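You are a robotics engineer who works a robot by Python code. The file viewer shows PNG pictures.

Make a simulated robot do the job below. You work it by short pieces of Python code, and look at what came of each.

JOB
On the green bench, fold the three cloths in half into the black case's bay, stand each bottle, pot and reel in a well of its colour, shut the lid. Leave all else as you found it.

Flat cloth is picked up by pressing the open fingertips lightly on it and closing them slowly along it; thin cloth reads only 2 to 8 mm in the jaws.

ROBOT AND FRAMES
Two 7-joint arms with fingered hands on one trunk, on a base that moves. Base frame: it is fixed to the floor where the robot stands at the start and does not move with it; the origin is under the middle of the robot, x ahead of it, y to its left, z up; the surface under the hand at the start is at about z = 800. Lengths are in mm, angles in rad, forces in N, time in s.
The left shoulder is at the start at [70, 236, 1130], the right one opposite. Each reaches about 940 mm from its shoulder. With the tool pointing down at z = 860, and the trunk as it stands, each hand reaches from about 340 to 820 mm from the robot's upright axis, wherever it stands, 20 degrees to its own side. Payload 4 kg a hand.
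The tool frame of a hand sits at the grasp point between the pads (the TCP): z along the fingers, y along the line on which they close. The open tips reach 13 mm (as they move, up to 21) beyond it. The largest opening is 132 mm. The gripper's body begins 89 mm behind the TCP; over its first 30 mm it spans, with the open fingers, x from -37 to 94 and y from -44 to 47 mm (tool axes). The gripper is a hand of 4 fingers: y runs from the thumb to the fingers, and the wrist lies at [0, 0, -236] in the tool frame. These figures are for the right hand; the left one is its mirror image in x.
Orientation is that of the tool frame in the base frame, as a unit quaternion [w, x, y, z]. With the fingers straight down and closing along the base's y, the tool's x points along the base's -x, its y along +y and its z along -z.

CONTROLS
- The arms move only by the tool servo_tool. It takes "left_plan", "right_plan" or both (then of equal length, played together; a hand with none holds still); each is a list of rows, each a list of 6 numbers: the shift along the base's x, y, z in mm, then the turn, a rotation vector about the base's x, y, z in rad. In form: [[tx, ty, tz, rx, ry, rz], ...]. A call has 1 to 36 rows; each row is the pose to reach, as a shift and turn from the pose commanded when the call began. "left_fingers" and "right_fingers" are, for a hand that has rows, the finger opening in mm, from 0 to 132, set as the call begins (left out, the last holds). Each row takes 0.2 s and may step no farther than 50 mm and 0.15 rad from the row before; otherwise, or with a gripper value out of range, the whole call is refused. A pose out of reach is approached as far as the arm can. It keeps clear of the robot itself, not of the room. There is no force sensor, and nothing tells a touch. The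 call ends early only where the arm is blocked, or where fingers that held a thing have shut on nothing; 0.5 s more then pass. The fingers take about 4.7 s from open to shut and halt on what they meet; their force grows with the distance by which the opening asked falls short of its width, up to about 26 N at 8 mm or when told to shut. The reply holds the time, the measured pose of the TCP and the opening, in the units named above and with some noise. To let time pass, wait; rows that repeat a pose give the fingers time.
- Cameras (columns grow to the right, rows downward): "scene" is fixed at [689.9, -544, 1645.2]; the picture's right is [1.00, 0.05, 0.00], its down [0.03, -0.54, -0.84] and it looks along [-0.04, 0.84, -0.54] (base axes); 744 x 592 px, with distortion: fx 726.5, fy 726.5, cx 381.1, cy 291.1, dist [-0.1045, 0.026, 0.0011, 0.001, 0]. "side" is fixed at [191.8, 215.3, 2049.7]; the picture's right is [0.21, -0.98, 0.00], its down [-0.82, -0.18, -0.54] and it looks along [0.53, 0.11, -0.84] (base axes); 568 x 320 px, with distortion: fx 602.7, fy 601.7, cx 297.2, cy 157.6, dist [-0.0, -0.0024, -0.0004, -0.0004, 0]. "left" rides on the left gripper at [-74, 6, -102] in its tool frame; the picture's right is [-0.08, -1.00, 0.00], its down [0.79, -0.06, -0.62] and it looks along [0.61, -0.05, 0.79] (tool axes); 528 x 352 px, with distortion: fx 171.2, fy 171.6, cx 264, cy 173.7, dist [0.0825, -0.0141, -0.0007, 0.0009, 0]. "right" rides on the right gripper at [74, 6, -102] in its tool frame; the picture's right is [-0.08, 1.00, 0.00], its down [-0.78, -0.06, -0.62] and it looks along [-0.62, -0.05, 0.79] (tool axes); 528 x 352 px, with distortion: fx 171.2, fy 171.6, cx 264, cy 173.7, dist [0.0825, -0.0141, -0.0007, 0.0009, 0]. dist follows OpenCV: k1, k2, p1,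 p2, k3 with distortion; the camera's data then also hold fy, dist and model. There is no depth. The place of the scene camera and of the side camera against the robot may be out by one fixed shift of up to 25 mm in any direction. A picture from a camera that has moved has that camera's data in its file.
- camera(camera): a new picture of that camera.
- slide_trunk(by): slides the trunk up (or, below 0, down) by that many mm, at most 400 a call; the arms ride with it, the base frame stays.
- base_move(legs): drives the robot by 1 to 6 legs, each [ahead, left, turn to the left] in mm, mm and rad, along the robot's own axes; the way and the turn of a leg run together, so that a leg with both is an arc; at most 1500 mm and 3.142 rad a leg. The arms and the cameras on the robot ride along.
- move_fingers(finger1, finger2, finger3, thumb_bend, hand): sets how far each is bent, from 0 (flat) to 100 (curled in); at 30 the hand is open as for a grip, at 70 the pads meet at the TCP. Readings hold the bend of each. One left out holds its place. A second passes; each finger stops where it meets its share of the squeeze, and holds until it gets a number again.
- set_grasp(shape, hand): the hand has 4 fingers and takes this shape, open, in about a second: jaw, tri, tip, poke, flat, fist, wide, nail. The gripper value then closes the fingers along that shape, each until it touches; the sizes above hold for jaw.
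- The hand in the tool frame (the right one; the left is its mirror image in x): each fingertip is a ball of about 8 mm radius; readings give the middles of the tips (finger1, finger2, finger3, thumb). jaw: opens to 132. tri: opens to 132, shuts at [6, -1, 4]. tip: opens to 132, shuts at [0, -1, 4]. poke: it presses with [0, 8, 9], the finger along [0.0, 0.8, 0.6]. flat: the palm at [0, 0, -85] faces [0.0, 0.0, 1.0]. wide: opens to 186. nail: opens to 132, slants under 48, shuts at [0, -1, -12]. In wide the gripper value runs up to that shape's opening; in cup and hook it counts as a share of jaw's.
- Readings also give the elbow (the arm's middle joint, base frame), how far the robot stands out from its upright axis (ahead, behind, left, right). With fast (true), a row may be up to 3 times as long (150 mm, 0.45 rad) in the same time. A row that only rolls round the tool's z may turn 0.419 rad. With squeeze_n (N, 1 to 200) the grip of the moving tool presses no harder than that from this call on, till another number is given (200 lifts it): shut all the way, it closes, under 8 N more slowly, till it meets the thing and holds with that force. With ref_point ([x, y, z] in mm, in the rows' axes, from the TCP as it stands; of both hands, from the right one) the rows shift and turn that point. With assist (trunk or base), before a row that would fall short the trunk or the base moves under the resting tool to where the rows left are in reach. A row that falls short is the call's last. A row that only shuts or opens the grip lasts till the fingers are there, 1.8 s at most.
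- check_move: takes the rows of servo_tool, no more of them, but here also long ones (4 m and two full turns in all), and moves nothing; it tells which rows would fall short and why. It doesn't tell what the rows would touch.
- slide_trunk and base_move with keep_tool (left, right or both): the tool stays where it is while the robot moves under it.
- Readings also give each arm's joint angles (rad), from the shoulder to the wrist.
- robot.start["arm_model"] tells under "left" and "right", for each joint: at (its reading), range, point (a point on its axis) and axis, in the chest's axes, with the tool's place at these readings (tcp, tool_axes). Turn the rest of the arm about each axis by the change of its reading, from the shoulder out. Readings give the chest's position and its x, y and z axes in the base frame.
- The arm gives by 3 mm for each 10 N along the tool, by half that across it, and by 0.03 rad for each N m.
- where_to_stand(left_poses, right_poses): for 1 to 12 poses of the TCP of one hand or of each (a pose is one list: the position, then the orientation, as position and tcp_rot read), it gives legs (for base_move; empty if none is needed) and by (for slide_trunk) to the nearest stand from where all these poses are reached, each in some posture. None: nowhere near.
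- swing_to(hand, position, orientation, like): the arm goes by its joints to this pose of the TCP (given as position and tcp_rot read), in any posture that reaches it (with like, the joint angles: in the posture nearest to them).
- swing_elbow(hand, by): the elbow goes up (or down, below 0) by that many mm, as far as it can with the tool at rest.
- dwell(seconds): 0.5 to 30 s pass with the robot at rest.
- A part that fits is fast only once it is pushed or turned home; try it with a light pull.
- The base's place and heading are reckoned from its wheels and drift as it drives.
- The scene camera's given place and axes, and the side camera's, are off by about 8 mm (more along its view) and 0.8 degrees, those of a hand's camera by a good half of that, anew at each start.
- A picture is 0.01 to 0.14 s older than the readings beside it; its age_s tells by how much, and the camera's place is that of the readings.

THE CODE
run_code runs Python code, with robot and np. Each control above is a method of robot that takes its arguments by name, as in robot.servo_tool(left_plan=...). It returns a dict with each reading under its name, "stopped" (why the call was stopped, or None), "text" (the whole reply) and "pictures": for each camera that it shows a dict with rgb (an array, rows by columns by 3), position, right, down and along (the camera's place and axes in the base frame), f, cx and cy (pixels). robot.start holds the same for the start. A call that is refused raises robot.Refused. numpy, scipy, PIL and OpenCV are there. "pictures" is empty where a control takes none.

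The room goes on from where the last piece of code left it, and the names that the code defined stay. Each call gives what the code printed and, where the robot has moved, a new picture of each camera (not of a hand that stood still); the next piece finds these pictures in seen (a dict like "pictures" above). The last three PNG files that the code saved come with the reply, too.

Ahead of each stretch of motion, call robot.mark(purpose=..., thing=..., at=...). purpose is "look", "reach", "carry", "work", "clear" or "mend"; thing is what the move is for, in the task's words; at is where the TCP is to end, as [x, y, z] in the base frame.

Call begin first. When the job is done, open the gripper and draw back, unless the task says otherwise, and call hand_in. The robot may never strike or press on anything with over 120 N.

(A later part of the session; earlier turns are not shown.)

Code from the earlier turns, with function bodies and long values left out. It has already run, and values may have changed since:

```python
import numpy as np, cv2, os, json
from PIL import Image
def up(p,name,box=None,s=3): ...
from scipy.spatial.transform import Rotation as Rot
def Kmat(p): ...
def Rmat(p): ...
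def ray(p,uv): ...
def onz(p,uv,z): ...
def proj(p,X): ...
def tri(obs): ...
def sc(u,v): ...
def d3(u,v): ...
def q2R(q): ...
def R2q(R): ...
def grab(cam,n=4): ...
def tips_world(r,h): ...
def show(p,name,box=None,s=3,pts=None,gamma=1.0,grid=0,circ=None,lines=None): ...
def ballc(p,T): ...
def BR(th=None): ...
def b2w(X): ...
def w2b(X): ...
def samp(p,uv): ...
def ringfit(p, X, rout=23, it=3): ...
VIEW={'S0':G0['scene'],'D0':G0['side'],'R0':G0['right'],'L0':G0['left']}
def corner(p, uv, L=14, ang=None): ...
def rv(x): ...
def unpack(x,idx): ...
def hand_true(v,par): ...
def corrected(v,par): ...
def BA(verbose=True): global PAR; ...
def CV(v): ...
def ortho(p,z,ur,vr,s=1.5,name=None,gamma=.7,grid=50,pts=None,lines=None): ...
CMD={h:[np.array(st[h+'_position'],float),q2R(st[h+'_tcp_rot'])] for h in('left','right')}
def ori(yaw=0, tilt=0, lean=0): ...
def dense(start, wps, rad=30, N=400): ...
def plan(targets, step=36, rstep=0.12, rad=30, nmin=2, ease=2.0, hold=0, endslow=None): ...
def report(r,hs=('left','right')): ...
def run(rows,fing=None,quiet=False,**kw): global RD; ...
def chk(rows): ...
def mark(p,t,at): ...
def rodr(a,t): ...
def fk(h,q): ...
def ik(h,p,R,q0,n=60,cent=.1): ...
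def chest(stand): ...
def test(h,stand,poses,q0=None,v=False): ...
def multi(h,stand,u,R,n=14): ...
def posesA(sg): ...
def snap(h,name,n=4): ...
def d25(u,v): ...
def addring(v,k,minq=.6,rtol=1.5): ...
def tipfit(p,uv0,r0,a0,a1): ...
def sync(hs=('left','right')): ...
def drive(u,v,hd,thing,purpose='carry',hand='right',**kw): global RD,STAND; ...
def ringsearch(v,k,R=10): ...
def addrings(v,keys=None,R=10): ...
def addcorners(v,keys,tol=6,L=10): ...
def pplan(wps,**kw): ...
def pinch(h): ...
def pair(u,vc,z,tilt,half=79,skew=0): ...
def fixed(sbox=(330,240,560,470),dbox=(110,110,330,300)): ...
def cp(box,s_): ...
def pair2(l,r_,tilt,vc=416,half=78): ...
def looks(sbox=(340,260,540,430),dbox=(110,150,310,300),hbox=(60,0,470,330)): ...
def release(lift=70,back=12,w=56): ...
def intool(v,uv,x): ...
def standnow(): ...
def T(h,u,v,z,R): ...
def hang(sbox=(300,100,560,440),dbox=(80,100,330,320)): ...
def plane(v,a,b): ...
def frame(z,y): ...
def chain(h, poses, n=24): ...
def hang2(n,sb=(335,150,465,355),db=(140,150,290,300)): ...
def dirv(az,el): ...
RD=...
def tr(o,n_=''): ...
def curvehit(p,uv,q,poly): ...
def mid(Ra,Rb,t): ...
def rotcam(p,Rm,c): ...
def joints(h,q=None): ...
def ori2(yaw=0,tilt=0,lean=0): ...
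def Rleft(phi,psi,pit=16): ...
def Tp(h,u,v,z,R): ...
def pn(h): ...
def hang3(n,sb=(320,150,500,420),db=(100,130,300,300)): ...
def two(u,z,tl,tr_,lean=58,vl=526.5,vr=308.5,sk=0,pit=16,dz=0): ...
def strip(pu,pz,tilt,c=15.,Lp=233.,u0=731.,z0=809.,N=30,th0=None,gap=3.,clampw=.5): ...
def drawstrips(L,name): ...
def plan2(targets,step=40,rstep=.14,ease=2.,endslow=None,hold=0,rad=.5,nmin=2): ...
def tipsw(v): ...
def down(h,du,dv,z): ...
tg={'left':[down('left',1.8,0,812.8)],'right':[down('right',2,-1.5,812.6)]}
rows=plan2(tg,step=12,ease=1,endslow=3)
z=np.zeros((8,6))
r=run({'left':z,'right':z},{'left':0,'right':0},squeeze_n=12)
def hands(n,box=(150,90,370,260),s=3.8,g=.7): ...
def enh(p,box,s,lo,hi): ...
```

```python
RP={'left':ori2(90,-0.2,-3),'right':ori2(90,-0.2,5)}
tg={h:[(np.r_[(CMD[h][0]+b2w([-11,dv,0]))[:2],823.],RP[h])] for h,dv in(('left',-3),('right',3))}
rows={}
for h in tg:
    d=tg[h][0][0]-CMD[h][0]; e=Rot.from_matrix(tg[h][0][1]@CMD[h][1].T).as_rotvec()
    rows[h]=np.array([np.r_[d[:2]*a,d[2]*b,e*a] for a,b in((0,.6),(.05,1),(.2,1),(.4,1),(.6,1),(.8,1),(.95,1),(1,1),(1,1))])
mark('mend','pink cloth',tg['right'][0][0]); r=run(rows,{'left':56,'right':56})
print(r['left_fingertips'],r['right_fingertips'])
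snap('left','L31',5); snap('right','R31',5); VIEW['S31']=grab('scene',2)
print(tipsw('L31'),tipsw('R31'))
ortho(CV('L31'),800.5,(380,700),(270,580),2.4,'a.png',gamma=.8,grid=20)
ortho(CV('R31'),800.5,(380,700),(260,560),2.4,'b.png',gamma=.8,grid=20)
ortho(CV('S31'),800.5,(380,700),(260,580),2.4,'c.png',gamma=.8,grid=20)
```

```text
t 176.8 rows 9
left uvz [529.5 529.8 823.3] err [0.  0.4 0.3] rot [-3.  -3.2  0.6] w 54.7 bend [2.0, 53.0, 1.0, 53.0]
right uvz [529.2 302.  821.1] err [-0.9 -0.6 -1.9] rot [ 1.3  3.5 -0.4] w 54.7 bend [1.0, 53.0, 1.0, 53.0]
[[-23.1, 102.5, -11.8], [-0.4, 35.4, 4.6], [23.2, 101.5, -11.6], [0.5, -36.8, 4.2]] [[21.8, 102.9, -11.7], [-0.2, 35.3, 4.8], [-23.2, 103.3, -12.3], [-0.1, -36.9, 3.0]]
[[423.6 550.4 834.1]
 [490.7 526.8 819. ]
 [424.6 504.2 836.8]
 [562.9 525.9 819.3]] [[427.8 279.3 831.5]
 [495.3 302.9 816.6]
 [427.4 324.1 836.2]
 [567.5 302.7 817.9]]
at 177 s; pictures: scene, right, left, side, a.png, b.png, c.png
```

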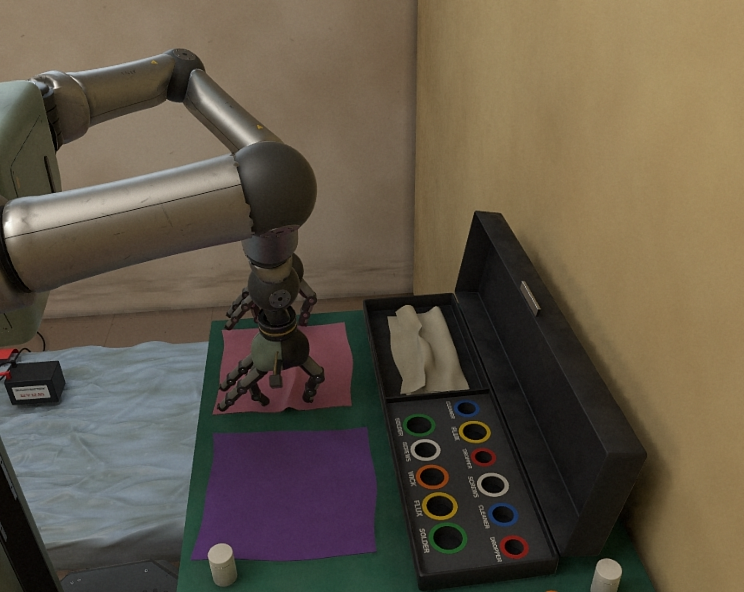

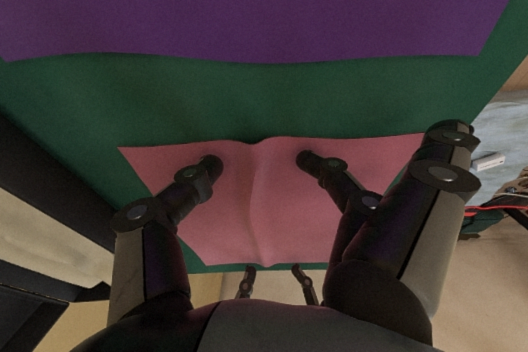

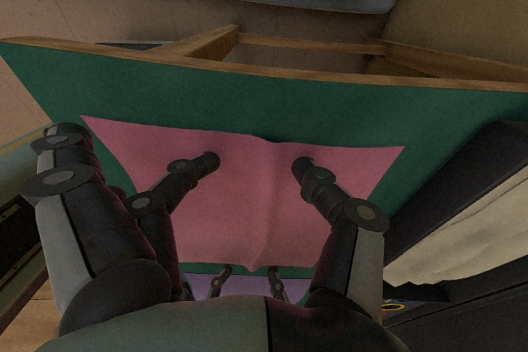

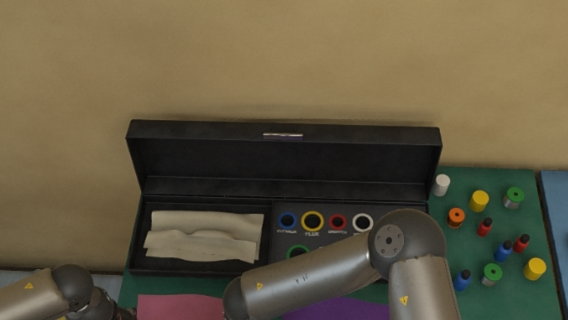

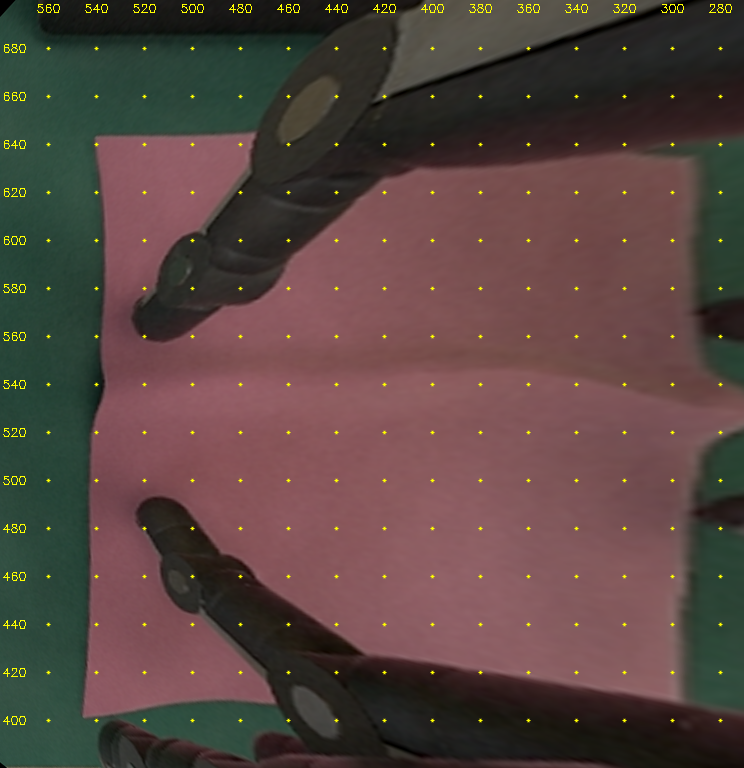

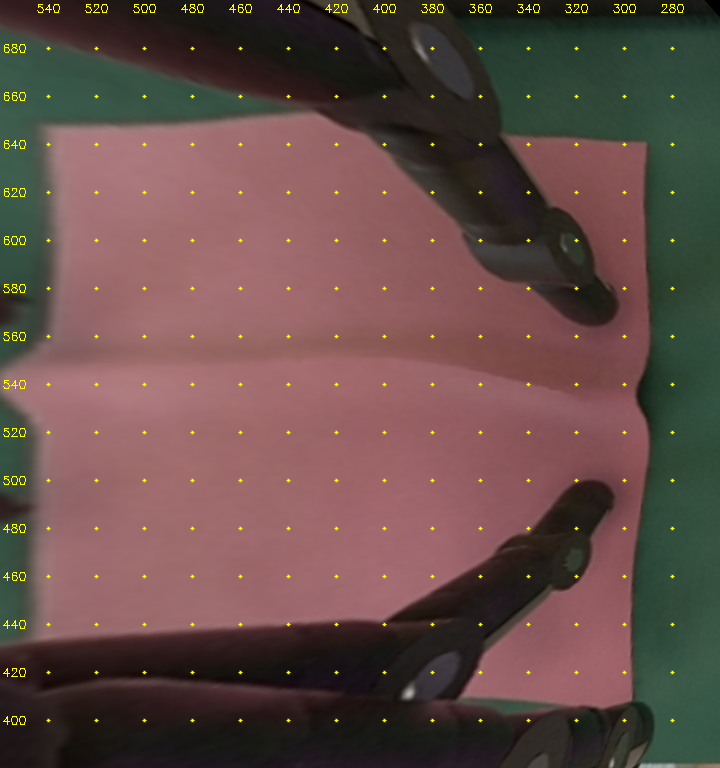

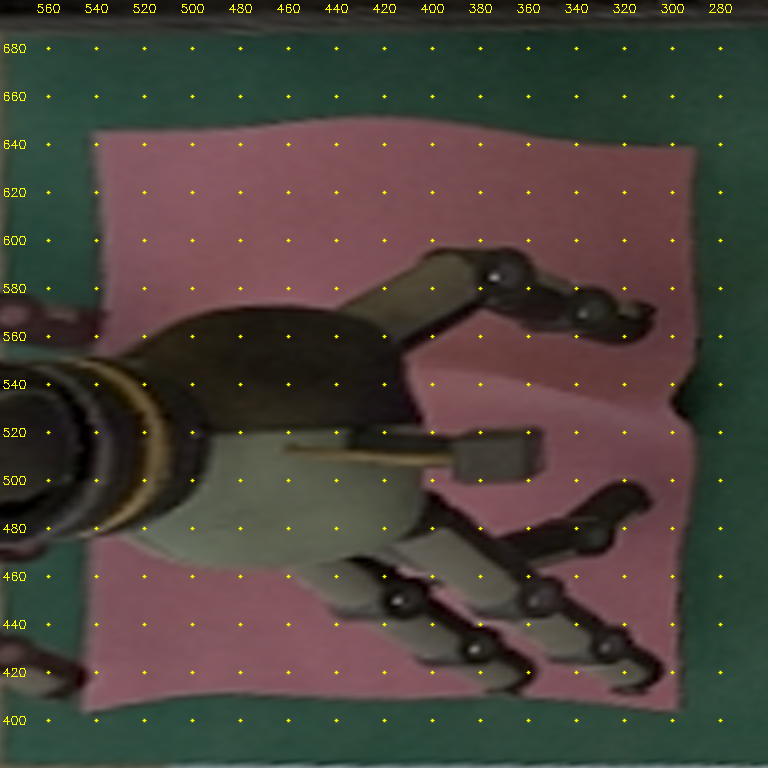

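```python
sync()
def down(h,du,dv,z,R=None): p=CMD[h][0]+b2w([du,dv,0]); p[2]=z; return (p,CMD[h][1] if R is None else R)
tg={'left':[down('left',12.7,-1,819,RP['left']),down('left',12.7,-1,814.7,RP['left'])],'right':[down('right',3.6,0,819,RP['right']),down('right',3.6,0,814.7,RP['right'])]}
rows=plan2(tg,step=6,ease=1,endslow=2)
mark('mend','pink cloth',tg['right'][1][0]); r=run(rows,{'left':44,'right':44})
print(r['left_fingertips'],r['right_fingertips'])
z=np.zeros((8,6)); r=run({'left':z,'right':z},{'left':16,'right':16},squeeze_n=6)
print(r['left_fingertips'],r['right_fingertips'])
hands(32); VIEW['S32']=grab('scene',1); show(VIEW['S32'],'a.png',(200,300,380,430),6,gamma=.7)
```

```text
t 178.3 rows 5
left uvz [542.2 528.3 814.8] err [ 0.  -0.5  0.1] rot [-0.1 -3.5  0.6] w 45.1 bend [2.0, 57.0, 1.0, 56.0]
right uvz [532.9 301.4 815. ] err [ 0.2 -0.5  0.3] rot [ 1.3  3.5 -0.4] w 43.2 bend [0.0, 57.0, 0.0, 57.0]
[[-23.3, 100.5, -10.6], [0.1, 29.7, 3.8], [23.1, 101.3, -10.4], [0.6, -32.5, 3.1]] [[21.8, 102.9, -11.7], [-0.4, 29.4, 5.3], [-23.2, 103.3, -12.3], [-0.2, -32.8, 3.7]]
t 180.0 rows 8
STOPPED: stopped in row 5 (left hand): the held thing left the tool; the commanded pose is now the measured one
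left uvz [542.6 528.5 814.7] err [ 0.5 -0.3  0. ] rot [1.6 0.7 0.4] w 15.6 bend [4.0, 67.0, 4.0, 65.0]
right uvz [532.3 301.5 814.4] err [-0.4 -0.4 -0.3] rot [ 1.3  3.5 -0.4] w 14.2 bend [17.0, 71.0, 18.0, 66.0]
[[-23.1, 98.7, -8.8], [-0.8, 13.3, 4.0], [22.5, 98.9, -9.2], [0.1, -16.2, 2.9]] [[23.4, 87.3, -1.1], [0.1, 9.8, 3.1], [-23.2, 86.8, -0.1], [-0.1, -13.5, 1.7]]
at 180 s; pictures: scene, right, left, side, b.png, a.png
```

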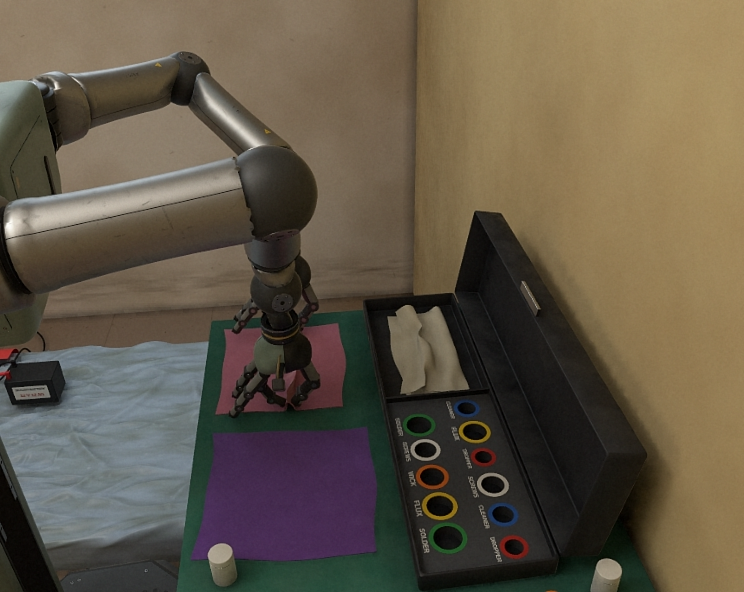

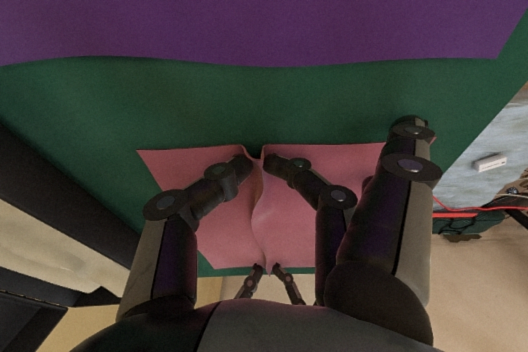

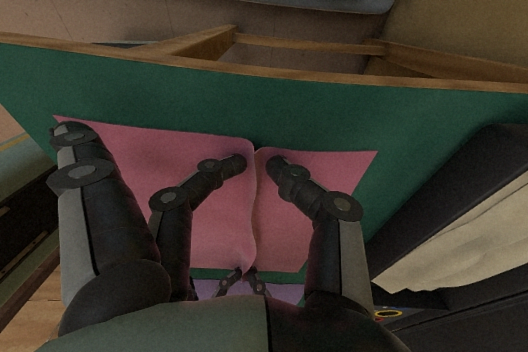

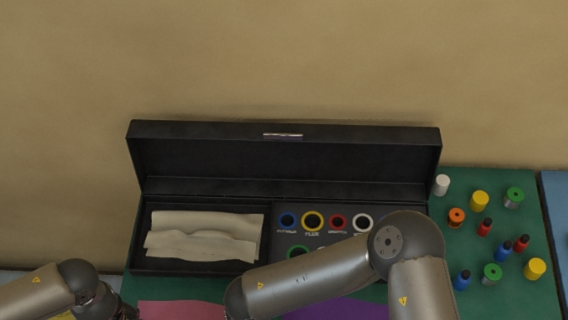

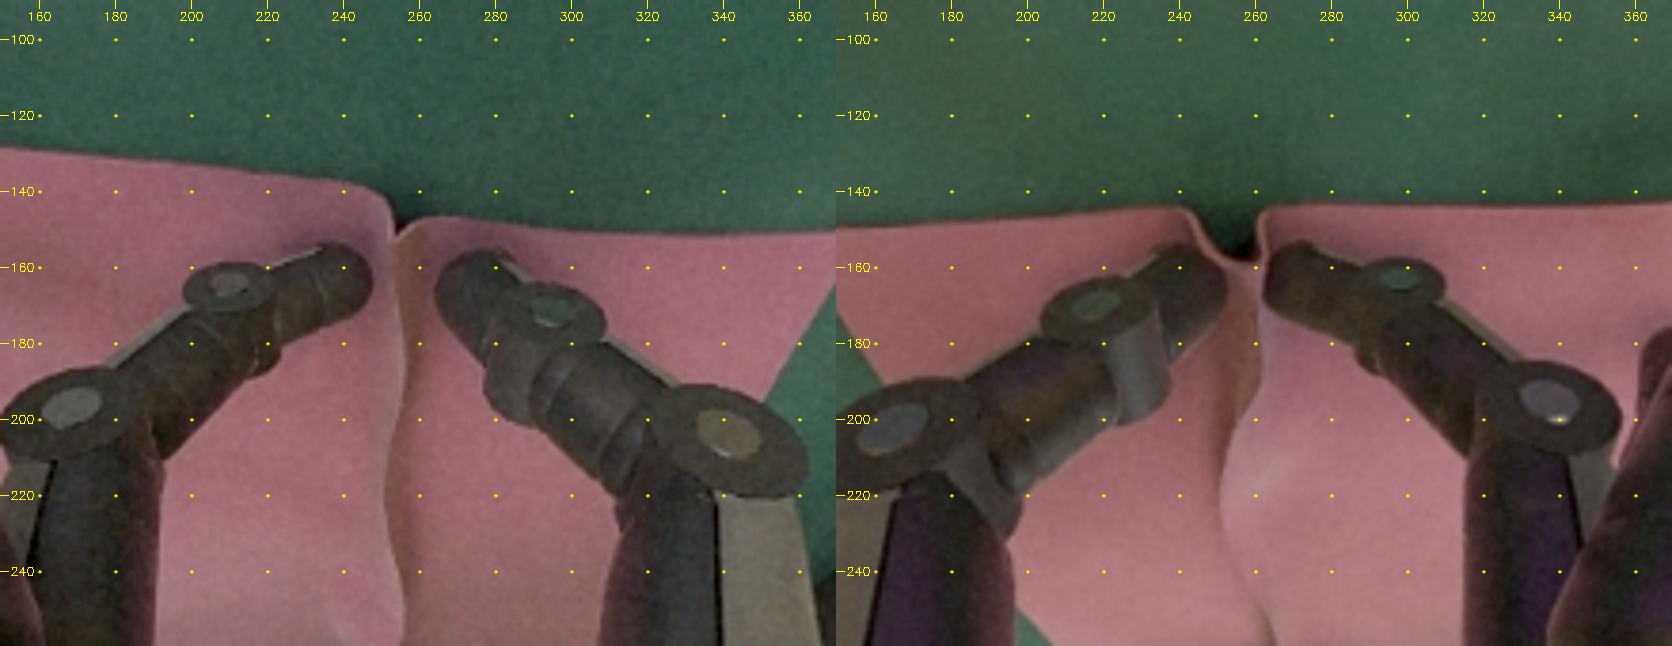

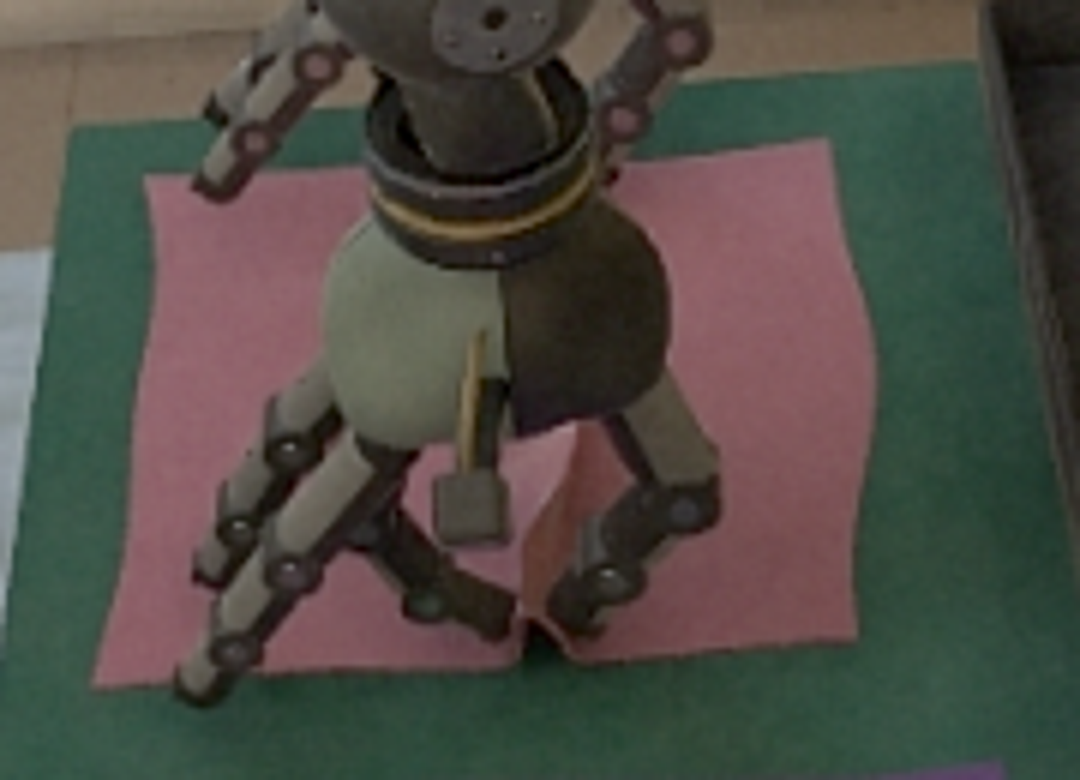

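```python
sync()
z=np.zeros((4,6)); mark('work','pink cloth',CMD['right'][0]); r=run({'left':z,'right':z},{'left':0,'right':0},squeeze_n=12)
print(r['left_fingertips'],r['right_fingertips'])
hands(33,box=(205,125,315,225),s=7.5); VIEW['S33']=grab('scene',1); ortho(CV('S33'),800.5,(380,700),(260,580),2.4,'a.png',gamma=.8,grid=20)
```

```text
t 182.8 rows 4
left uvz [543.4 528.5 815.6] err [0.7 0.1 0.9] rot [ 1.1 -4.3  0.1] w 0.0 bend [24.0, 68.0, 19.0, 70.0]
right uvz [532.6 301.5 814.6] err [ 0.3 -0.   0.2] rot [0. 0. 0.] w 9.4 bend [26.0, 71.0, 26.0, 67.0]
[[-22.6, 81.0, 1.7], [-0.1, 10.2, 4.1], [23.4, 85.1, -0.1], [-0.6, -6.7, 3.7]] [[22.3, 78.3, 4.3], [0.2, 5.7, 3.1], [-23.6, 77.5, 2.9], [-0.6, -10.5, 2.3]]
at 183 s; pictures: scene, right, left, side, b.png, a.png
```

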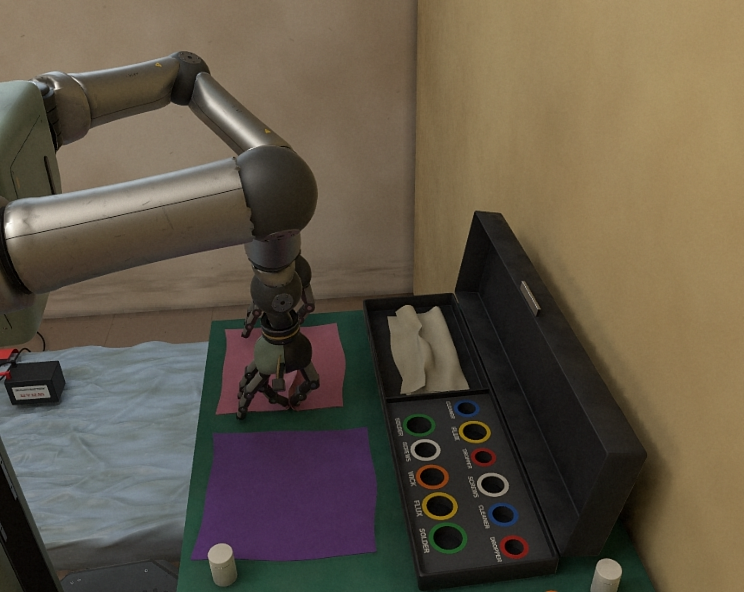

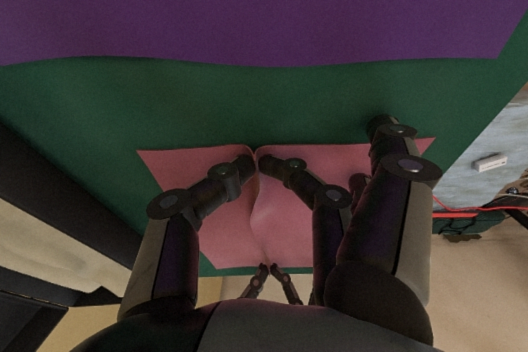

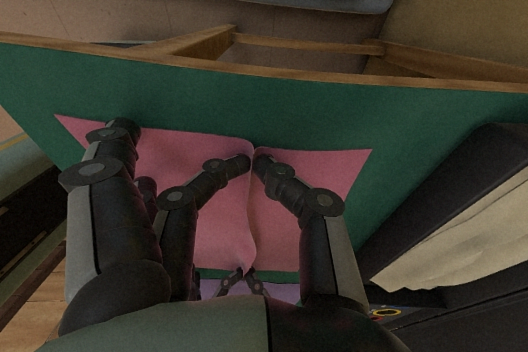

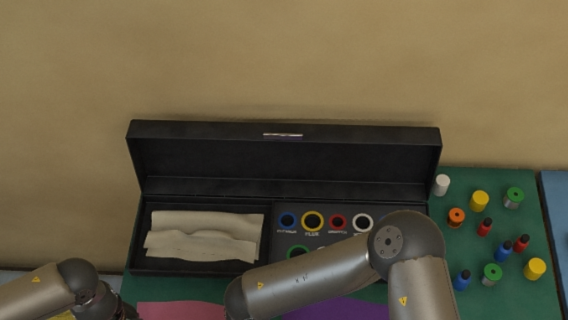

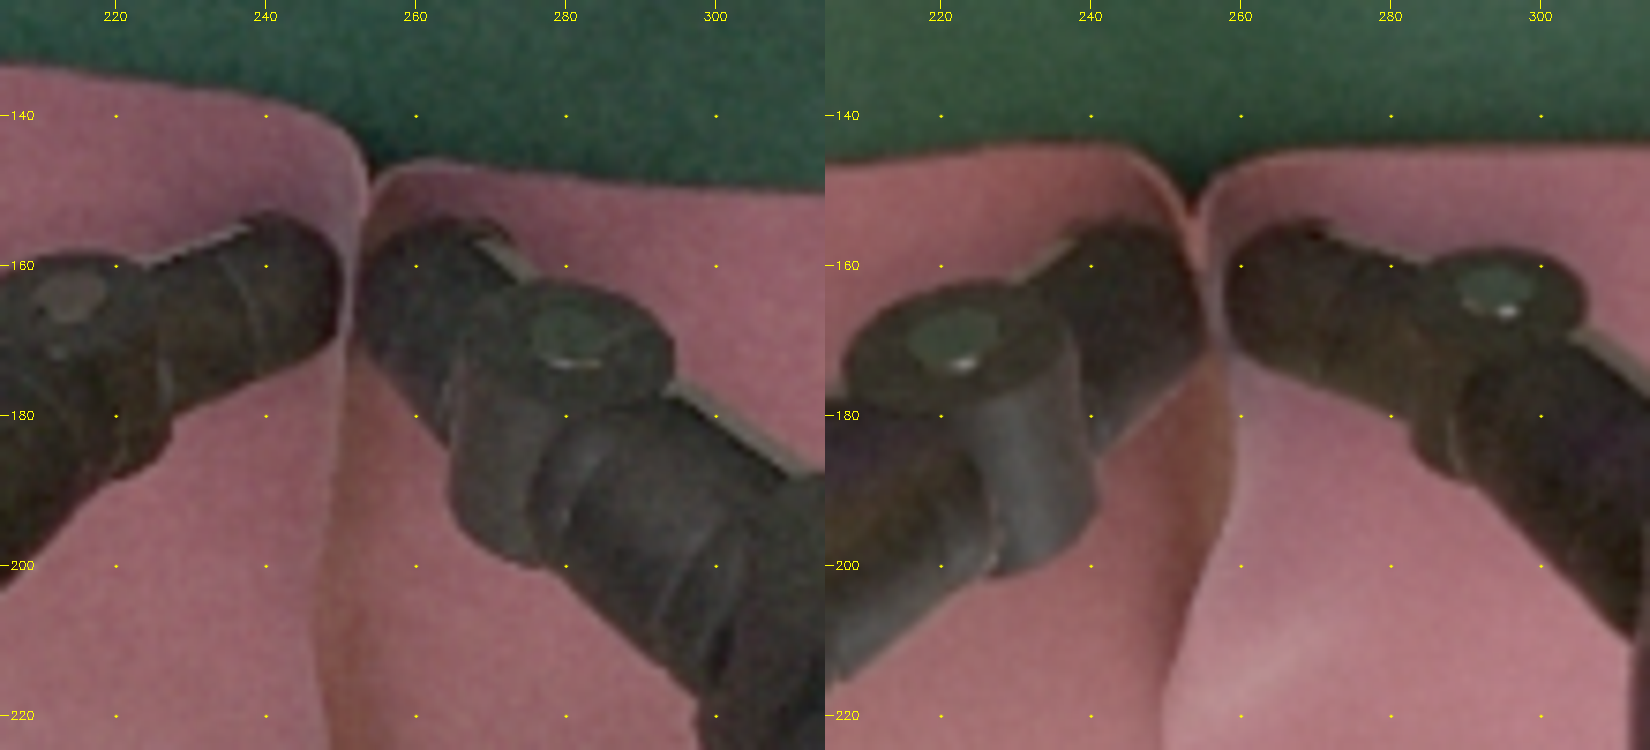

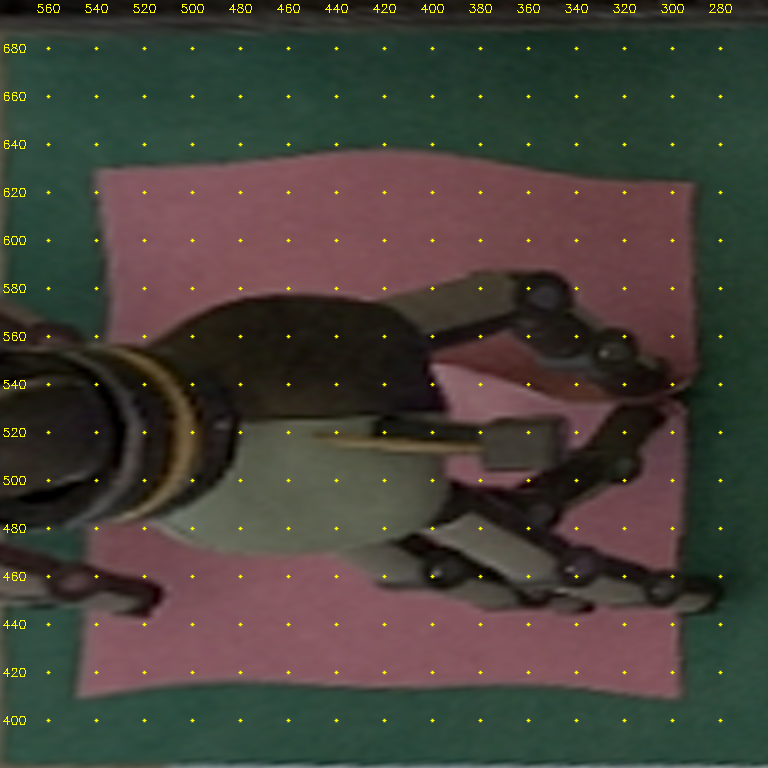

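```python
RD=robot.dwell(seconds=0.5) if False else RD
sync(); print(w2b(CMD['left'][0]),w2b(CMD['right'][0]))
rows={}
for h,z0 in(('left',814.7),('right',814.4)):
    dz0=z0-CMD[h][0][2]; e=Rot.from_matrix(RP[h]@CMD[h][1].T).as_rotvec(); L=[np.r_[0,0,dz0,e]]*8
    L+=[np.r_[b2w([du,0,dz0+dz]),e] for du,dz in((-2,4),(-10,6),(-18,6),(-21,5))]; rows[h]=np.array(L)
mark('mend','pink cloth',CMD['right'][0]+rows['right'][-1,:3]); r=run(rows,{'left':44,'right':44})
print(r['left_fingertips'],r['right_fingertips'])
snap('left','L34',4); snap('right','R34',4); VIEW['S34']=grab('scene',2)
print(tipsw('L34'),tipsw('R34'))
ortho(CV('L34'),800.5,(380,700),(270,580),2.4,'a.png',gamma=.8,grid=20)
ortho(CV('R34'),800.5,(380,700),(260,560),2.4,'b.png',gamma=.8,grid=20)
ortho(CV('S34'),800.5,(380,700),(260,580),2.4,'c.png',gamma=.8,grid=20)
```

```text
[543.4 528.5 815.6] [532.6 301.5 814.6]
t 185.6 rows 12
left uvz [521.6 529.  819.1] err [-0.7  0.4 -0.6] rot [3.1 1.9 0.4] w 43.7 bend [1.0, 56.0, 0.0, 57.0]
right uvz [512.  301.6 819.4] err [0.4 0.1 0. ] rot [-0.2  2.2 -0.5] w 43.2 bend [1.0, 57.0, 2.0, 57.0]
[[-24.3, 101.8, -11.8], [-0.5, 30.2, 5.5], [22.8, 103.0, -11.4], [-0.1, -31.9, 4.0]] [[22.6, 101.9, -12.0], [-0.1, 29.6, 5.1], [-23.1, 100.0, -10.8], [0.1, -31.9, 4.1]]
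[[416.5 550.7 830.3]
 [487.9 525.9 813.8]
 [415.3 503.7 832.7]
 [550.1 525.6 814.8]] [[411.4 278.3 830.2]
 [483.6 302.6 814.7]
 [413.3 323.9 833.1]
 [545.1 302.4 815.3]]
at 186 s; pictures: scene, right, left, side, a.png, b.png, c.png
```

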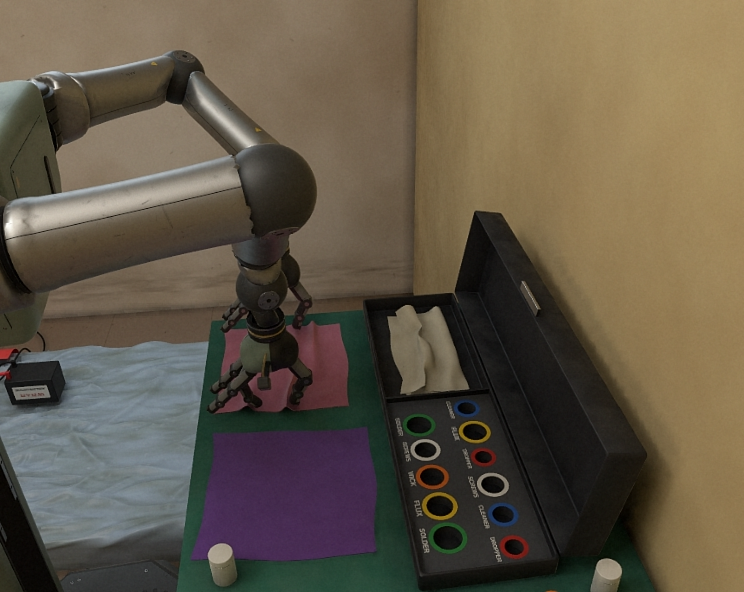

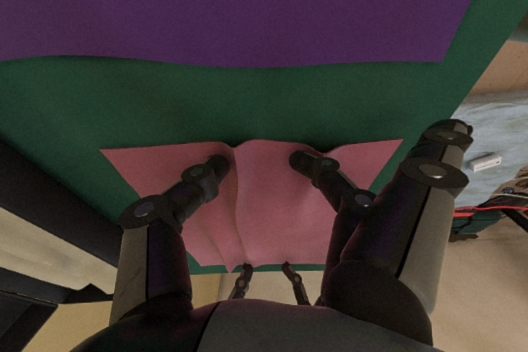

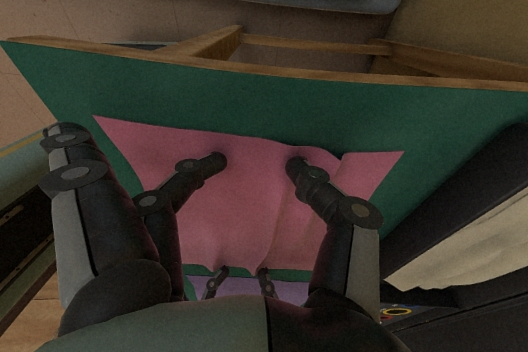

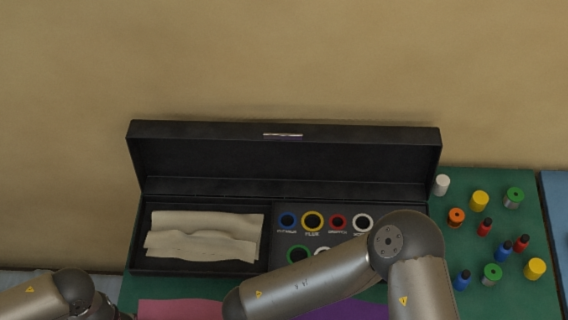

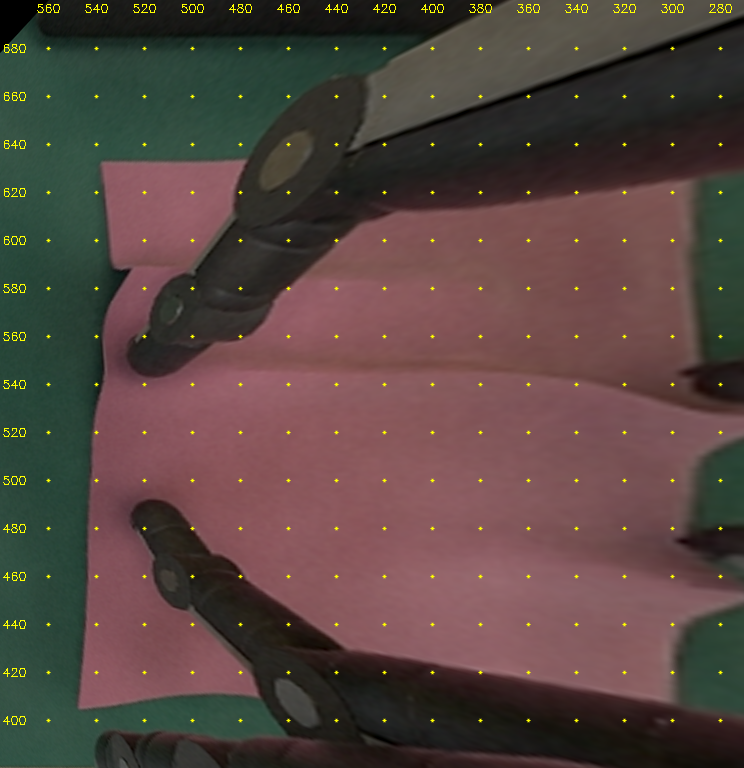

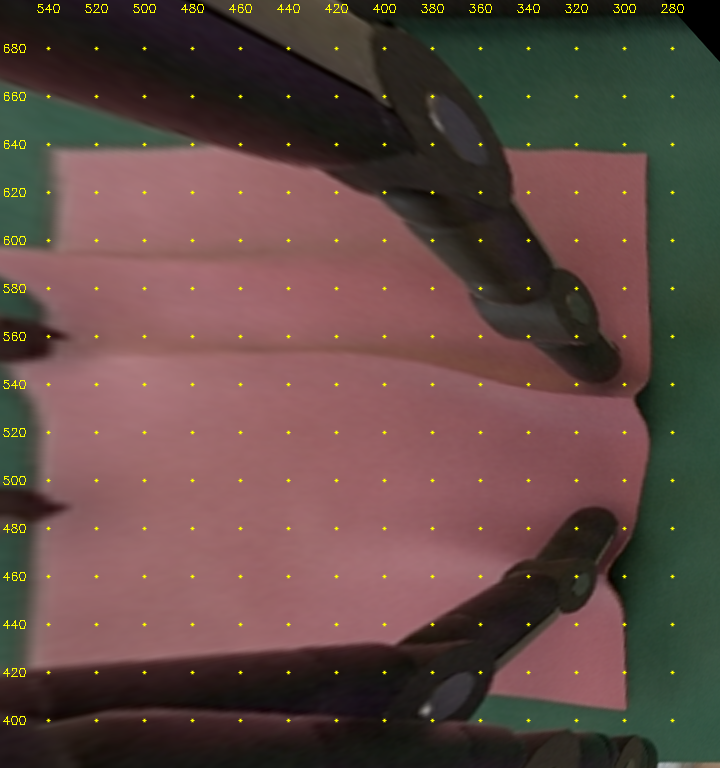

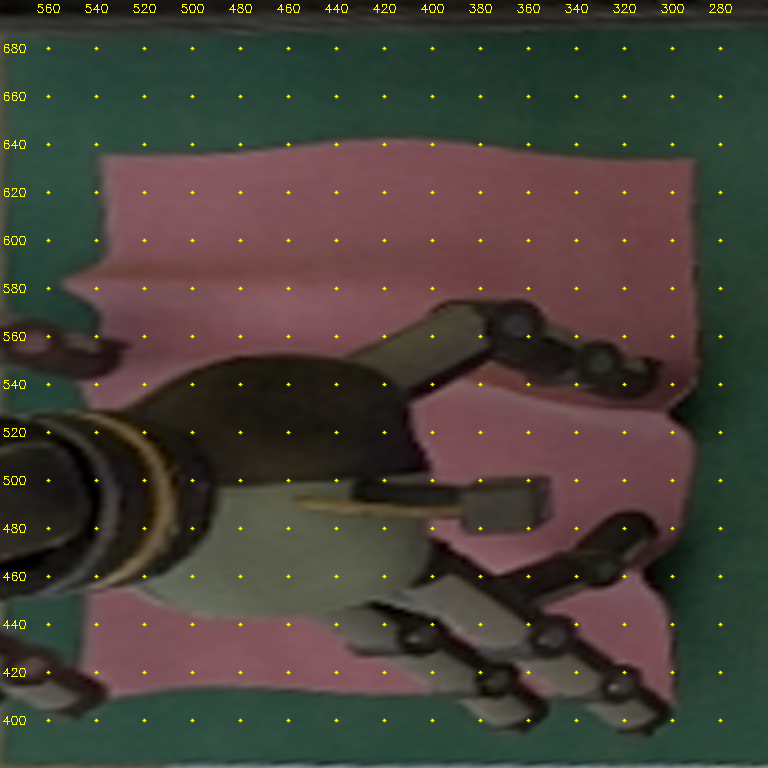

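```python
tg={'left':[down('left',3,0,831),down('left',9,0,831),down('left',9,0,814.7)],'right':[down('right',0.5,1,831),down('right',1.6,1,831),down('right',1.6,1,814.5)]}
rows={}
for h in tg:
    a,b,c_=[p-CMD[h][0] for p,_ in tg[h]]
    rows[h]=np.c_[np.array([a*.6,a,(a+b)/2+[0,0,1],b,b*.7+c_*.3,b*.35+c_*.65,b*.1+c_*.9,c_]),np.zeros((8,3))]
mark('mend','pink cloth',tg['right'][-1][0]); r=run(rows,{'left':21,'right':21})
print(r['left_fingertips'],r['right_fingertips'])
hands(35,box=(170,110,350,250),s=4.6); VIEW['S35']=grab('scene',2); print(tipsw('L35'),tipsw('R35'))
ortho(CV('S35'),800.5,(380,700),(260,580),2.4,'a.png',gamma=.8,grid=20)
```

```text
t 187.6 rows 8
left uvz [530.7 528.2 815.2] err [-0.6 -0.4  0.5] rot [ 0.1 -0.7 -2.3] w 21.4 bend [3.0, 64.0, 4.0, 63.0]
right uvz [512.3 302.6 815.4] err [-0.9  0.1  0.9] rot [-0.2  2.2 -0.5] w 19.9 bend [4.0, 64.0, 2.0, 64.0]
[[-23.3, 101.1, -10.9], [-0.1, 18.6, 5.4], [22.8, 99.2, -8.9], [-0.2, -19.9, 4.6]] [[22.6, 100.3, -8.7], [0.2, 17.8, 5.1], [-23.1, 100.0, -10.8], [-0.1, -20.1, 4.3]]
[[426.1 549.  825.3]
 [508.5 524.8 809.9]
 [428.  502.8 826.1]
 [547.  524.9 810.5]] [[413.5 279.4 822.7]
 [495.9 303.1 810.5]
 [413.8 324.8 828.9]
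 [533.8 303.4 811.1]]
at 188 s; pictures: scene, right, left, side, b.png, a.png
```

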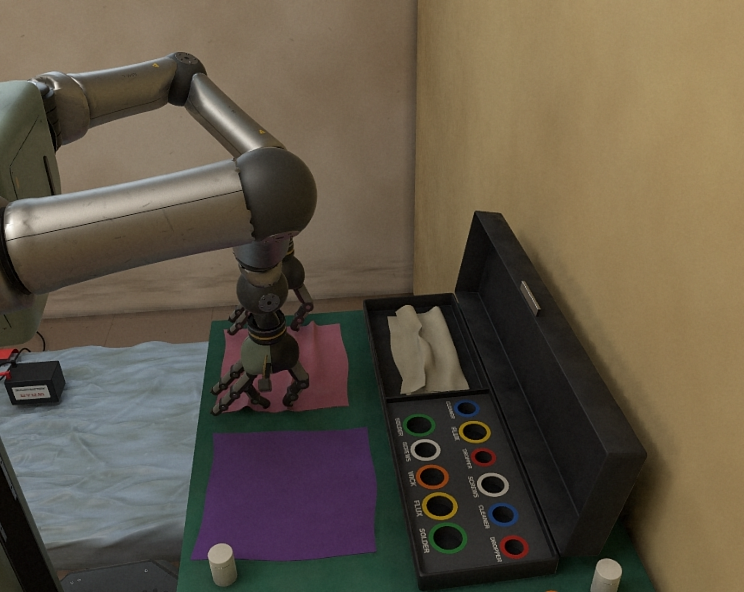

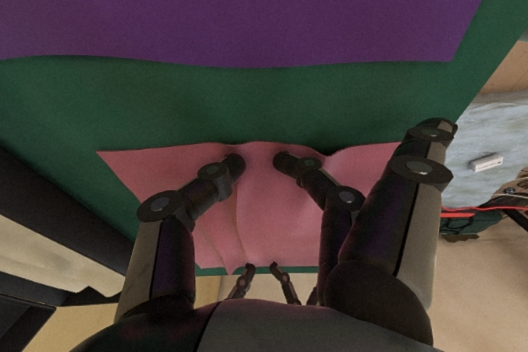

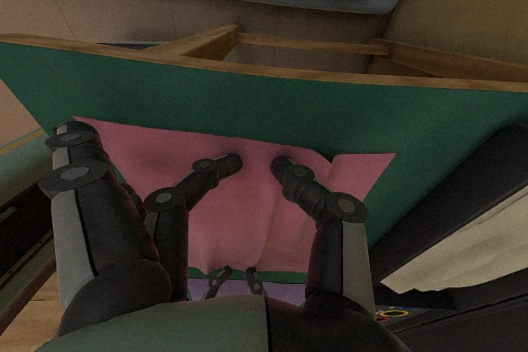

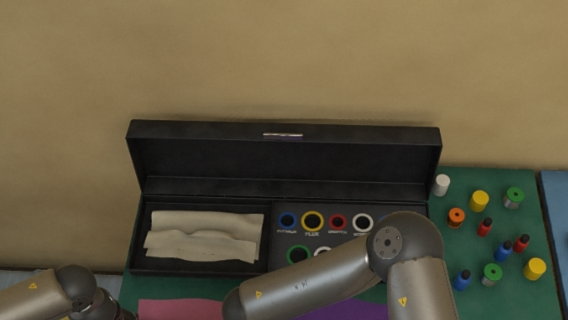

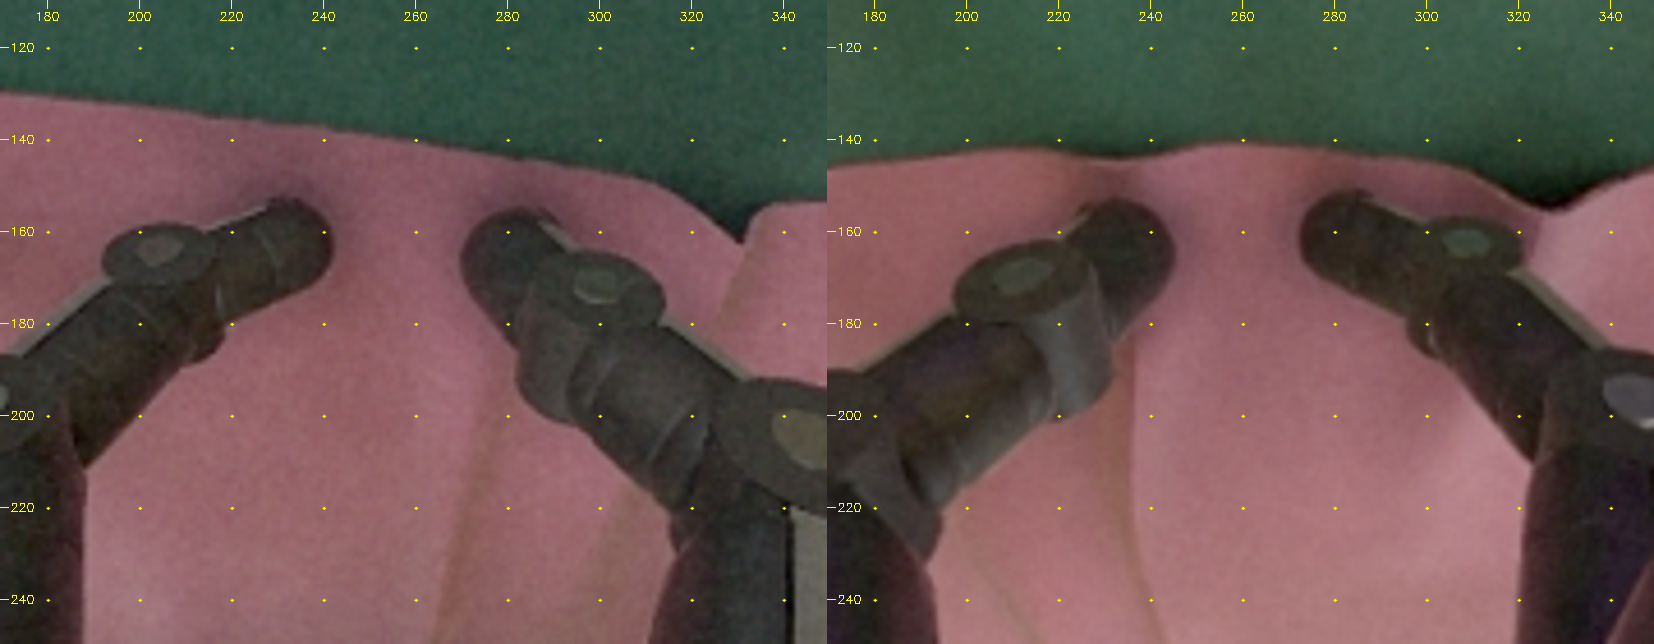

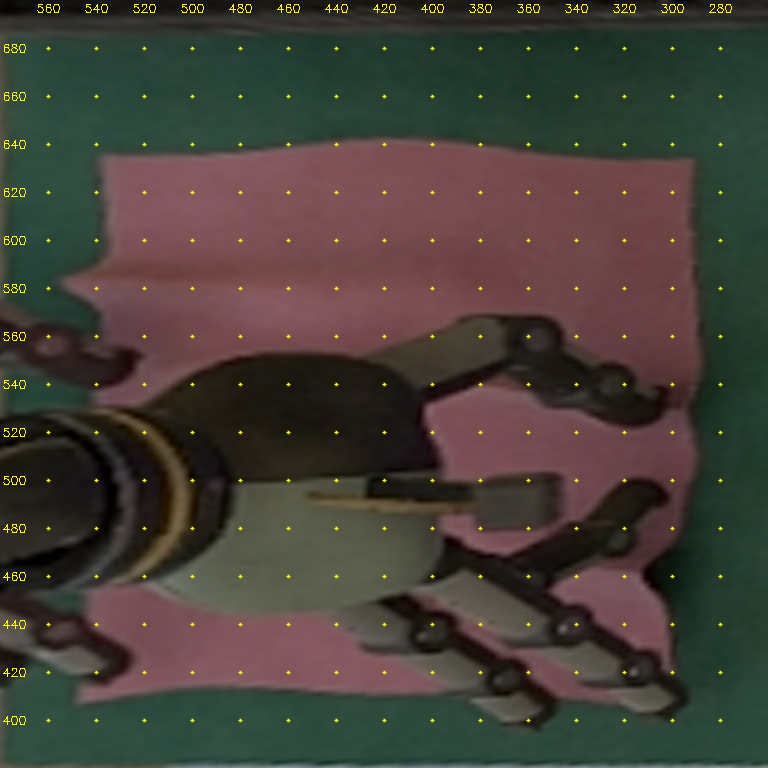

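```python
z=np.zeros((7,6)); mark('work','pink cloth',CMD['right'][0]); r=run({'left':z,'right':z},{'left':0,'right':0},squeeze_n=6)
print(r['left_fingertips'],r['right_fingertips'])
hands(36,box=(190,115,330,235),s=5.9); VIEW['S36']=grab('scene',2); print(tipsw('L36'),tipsw('R36'))
ortho(CV('S36'),800.5,(380,700),(260,580),2.4,'a.png',gamma=.8,grid=20)
```

```text
t 190.7 rows 7
left uvz [530.7 527.7 815.1] err [-0.6 -0.9  0.4] rot [ 0.1 -0.7 -2.3] w 2.4 bend [26.0, 73.0, 25.0, 67.0]
right uvz [512.6 302.8 815.7] err [-0.6  0.4  1.2] rot [ 1.3  3.5 -0.4] w 3.1 bend [23.0, 69.0, 17.0, 70.0]
[[-22.9, 78.3, 3.9], [-0.3, 0.2, 4.0], [22.6, 79.3, 3.9], [0.3, -12.5, 1.8]] [[23.5, 80.9, 1.8], [0.6, 10.4, 5.1], [-22.9, 86.8, 1.1], [0.2, -9.1, 2.6]]
[[448.9 547.1 810.3]
 [526.9 524.5 811.1]
 [447.8 501.7 813.1]
 [539.7 524.  813.2]] [[433.2 279.8 812.4]
 [503.6 303.  810.8]
 [427.2 325.9 817.4]
 [523.1 303.3 813.2]]
at 191 s; pictures: scene, right, left, side, b.png, a.png
```

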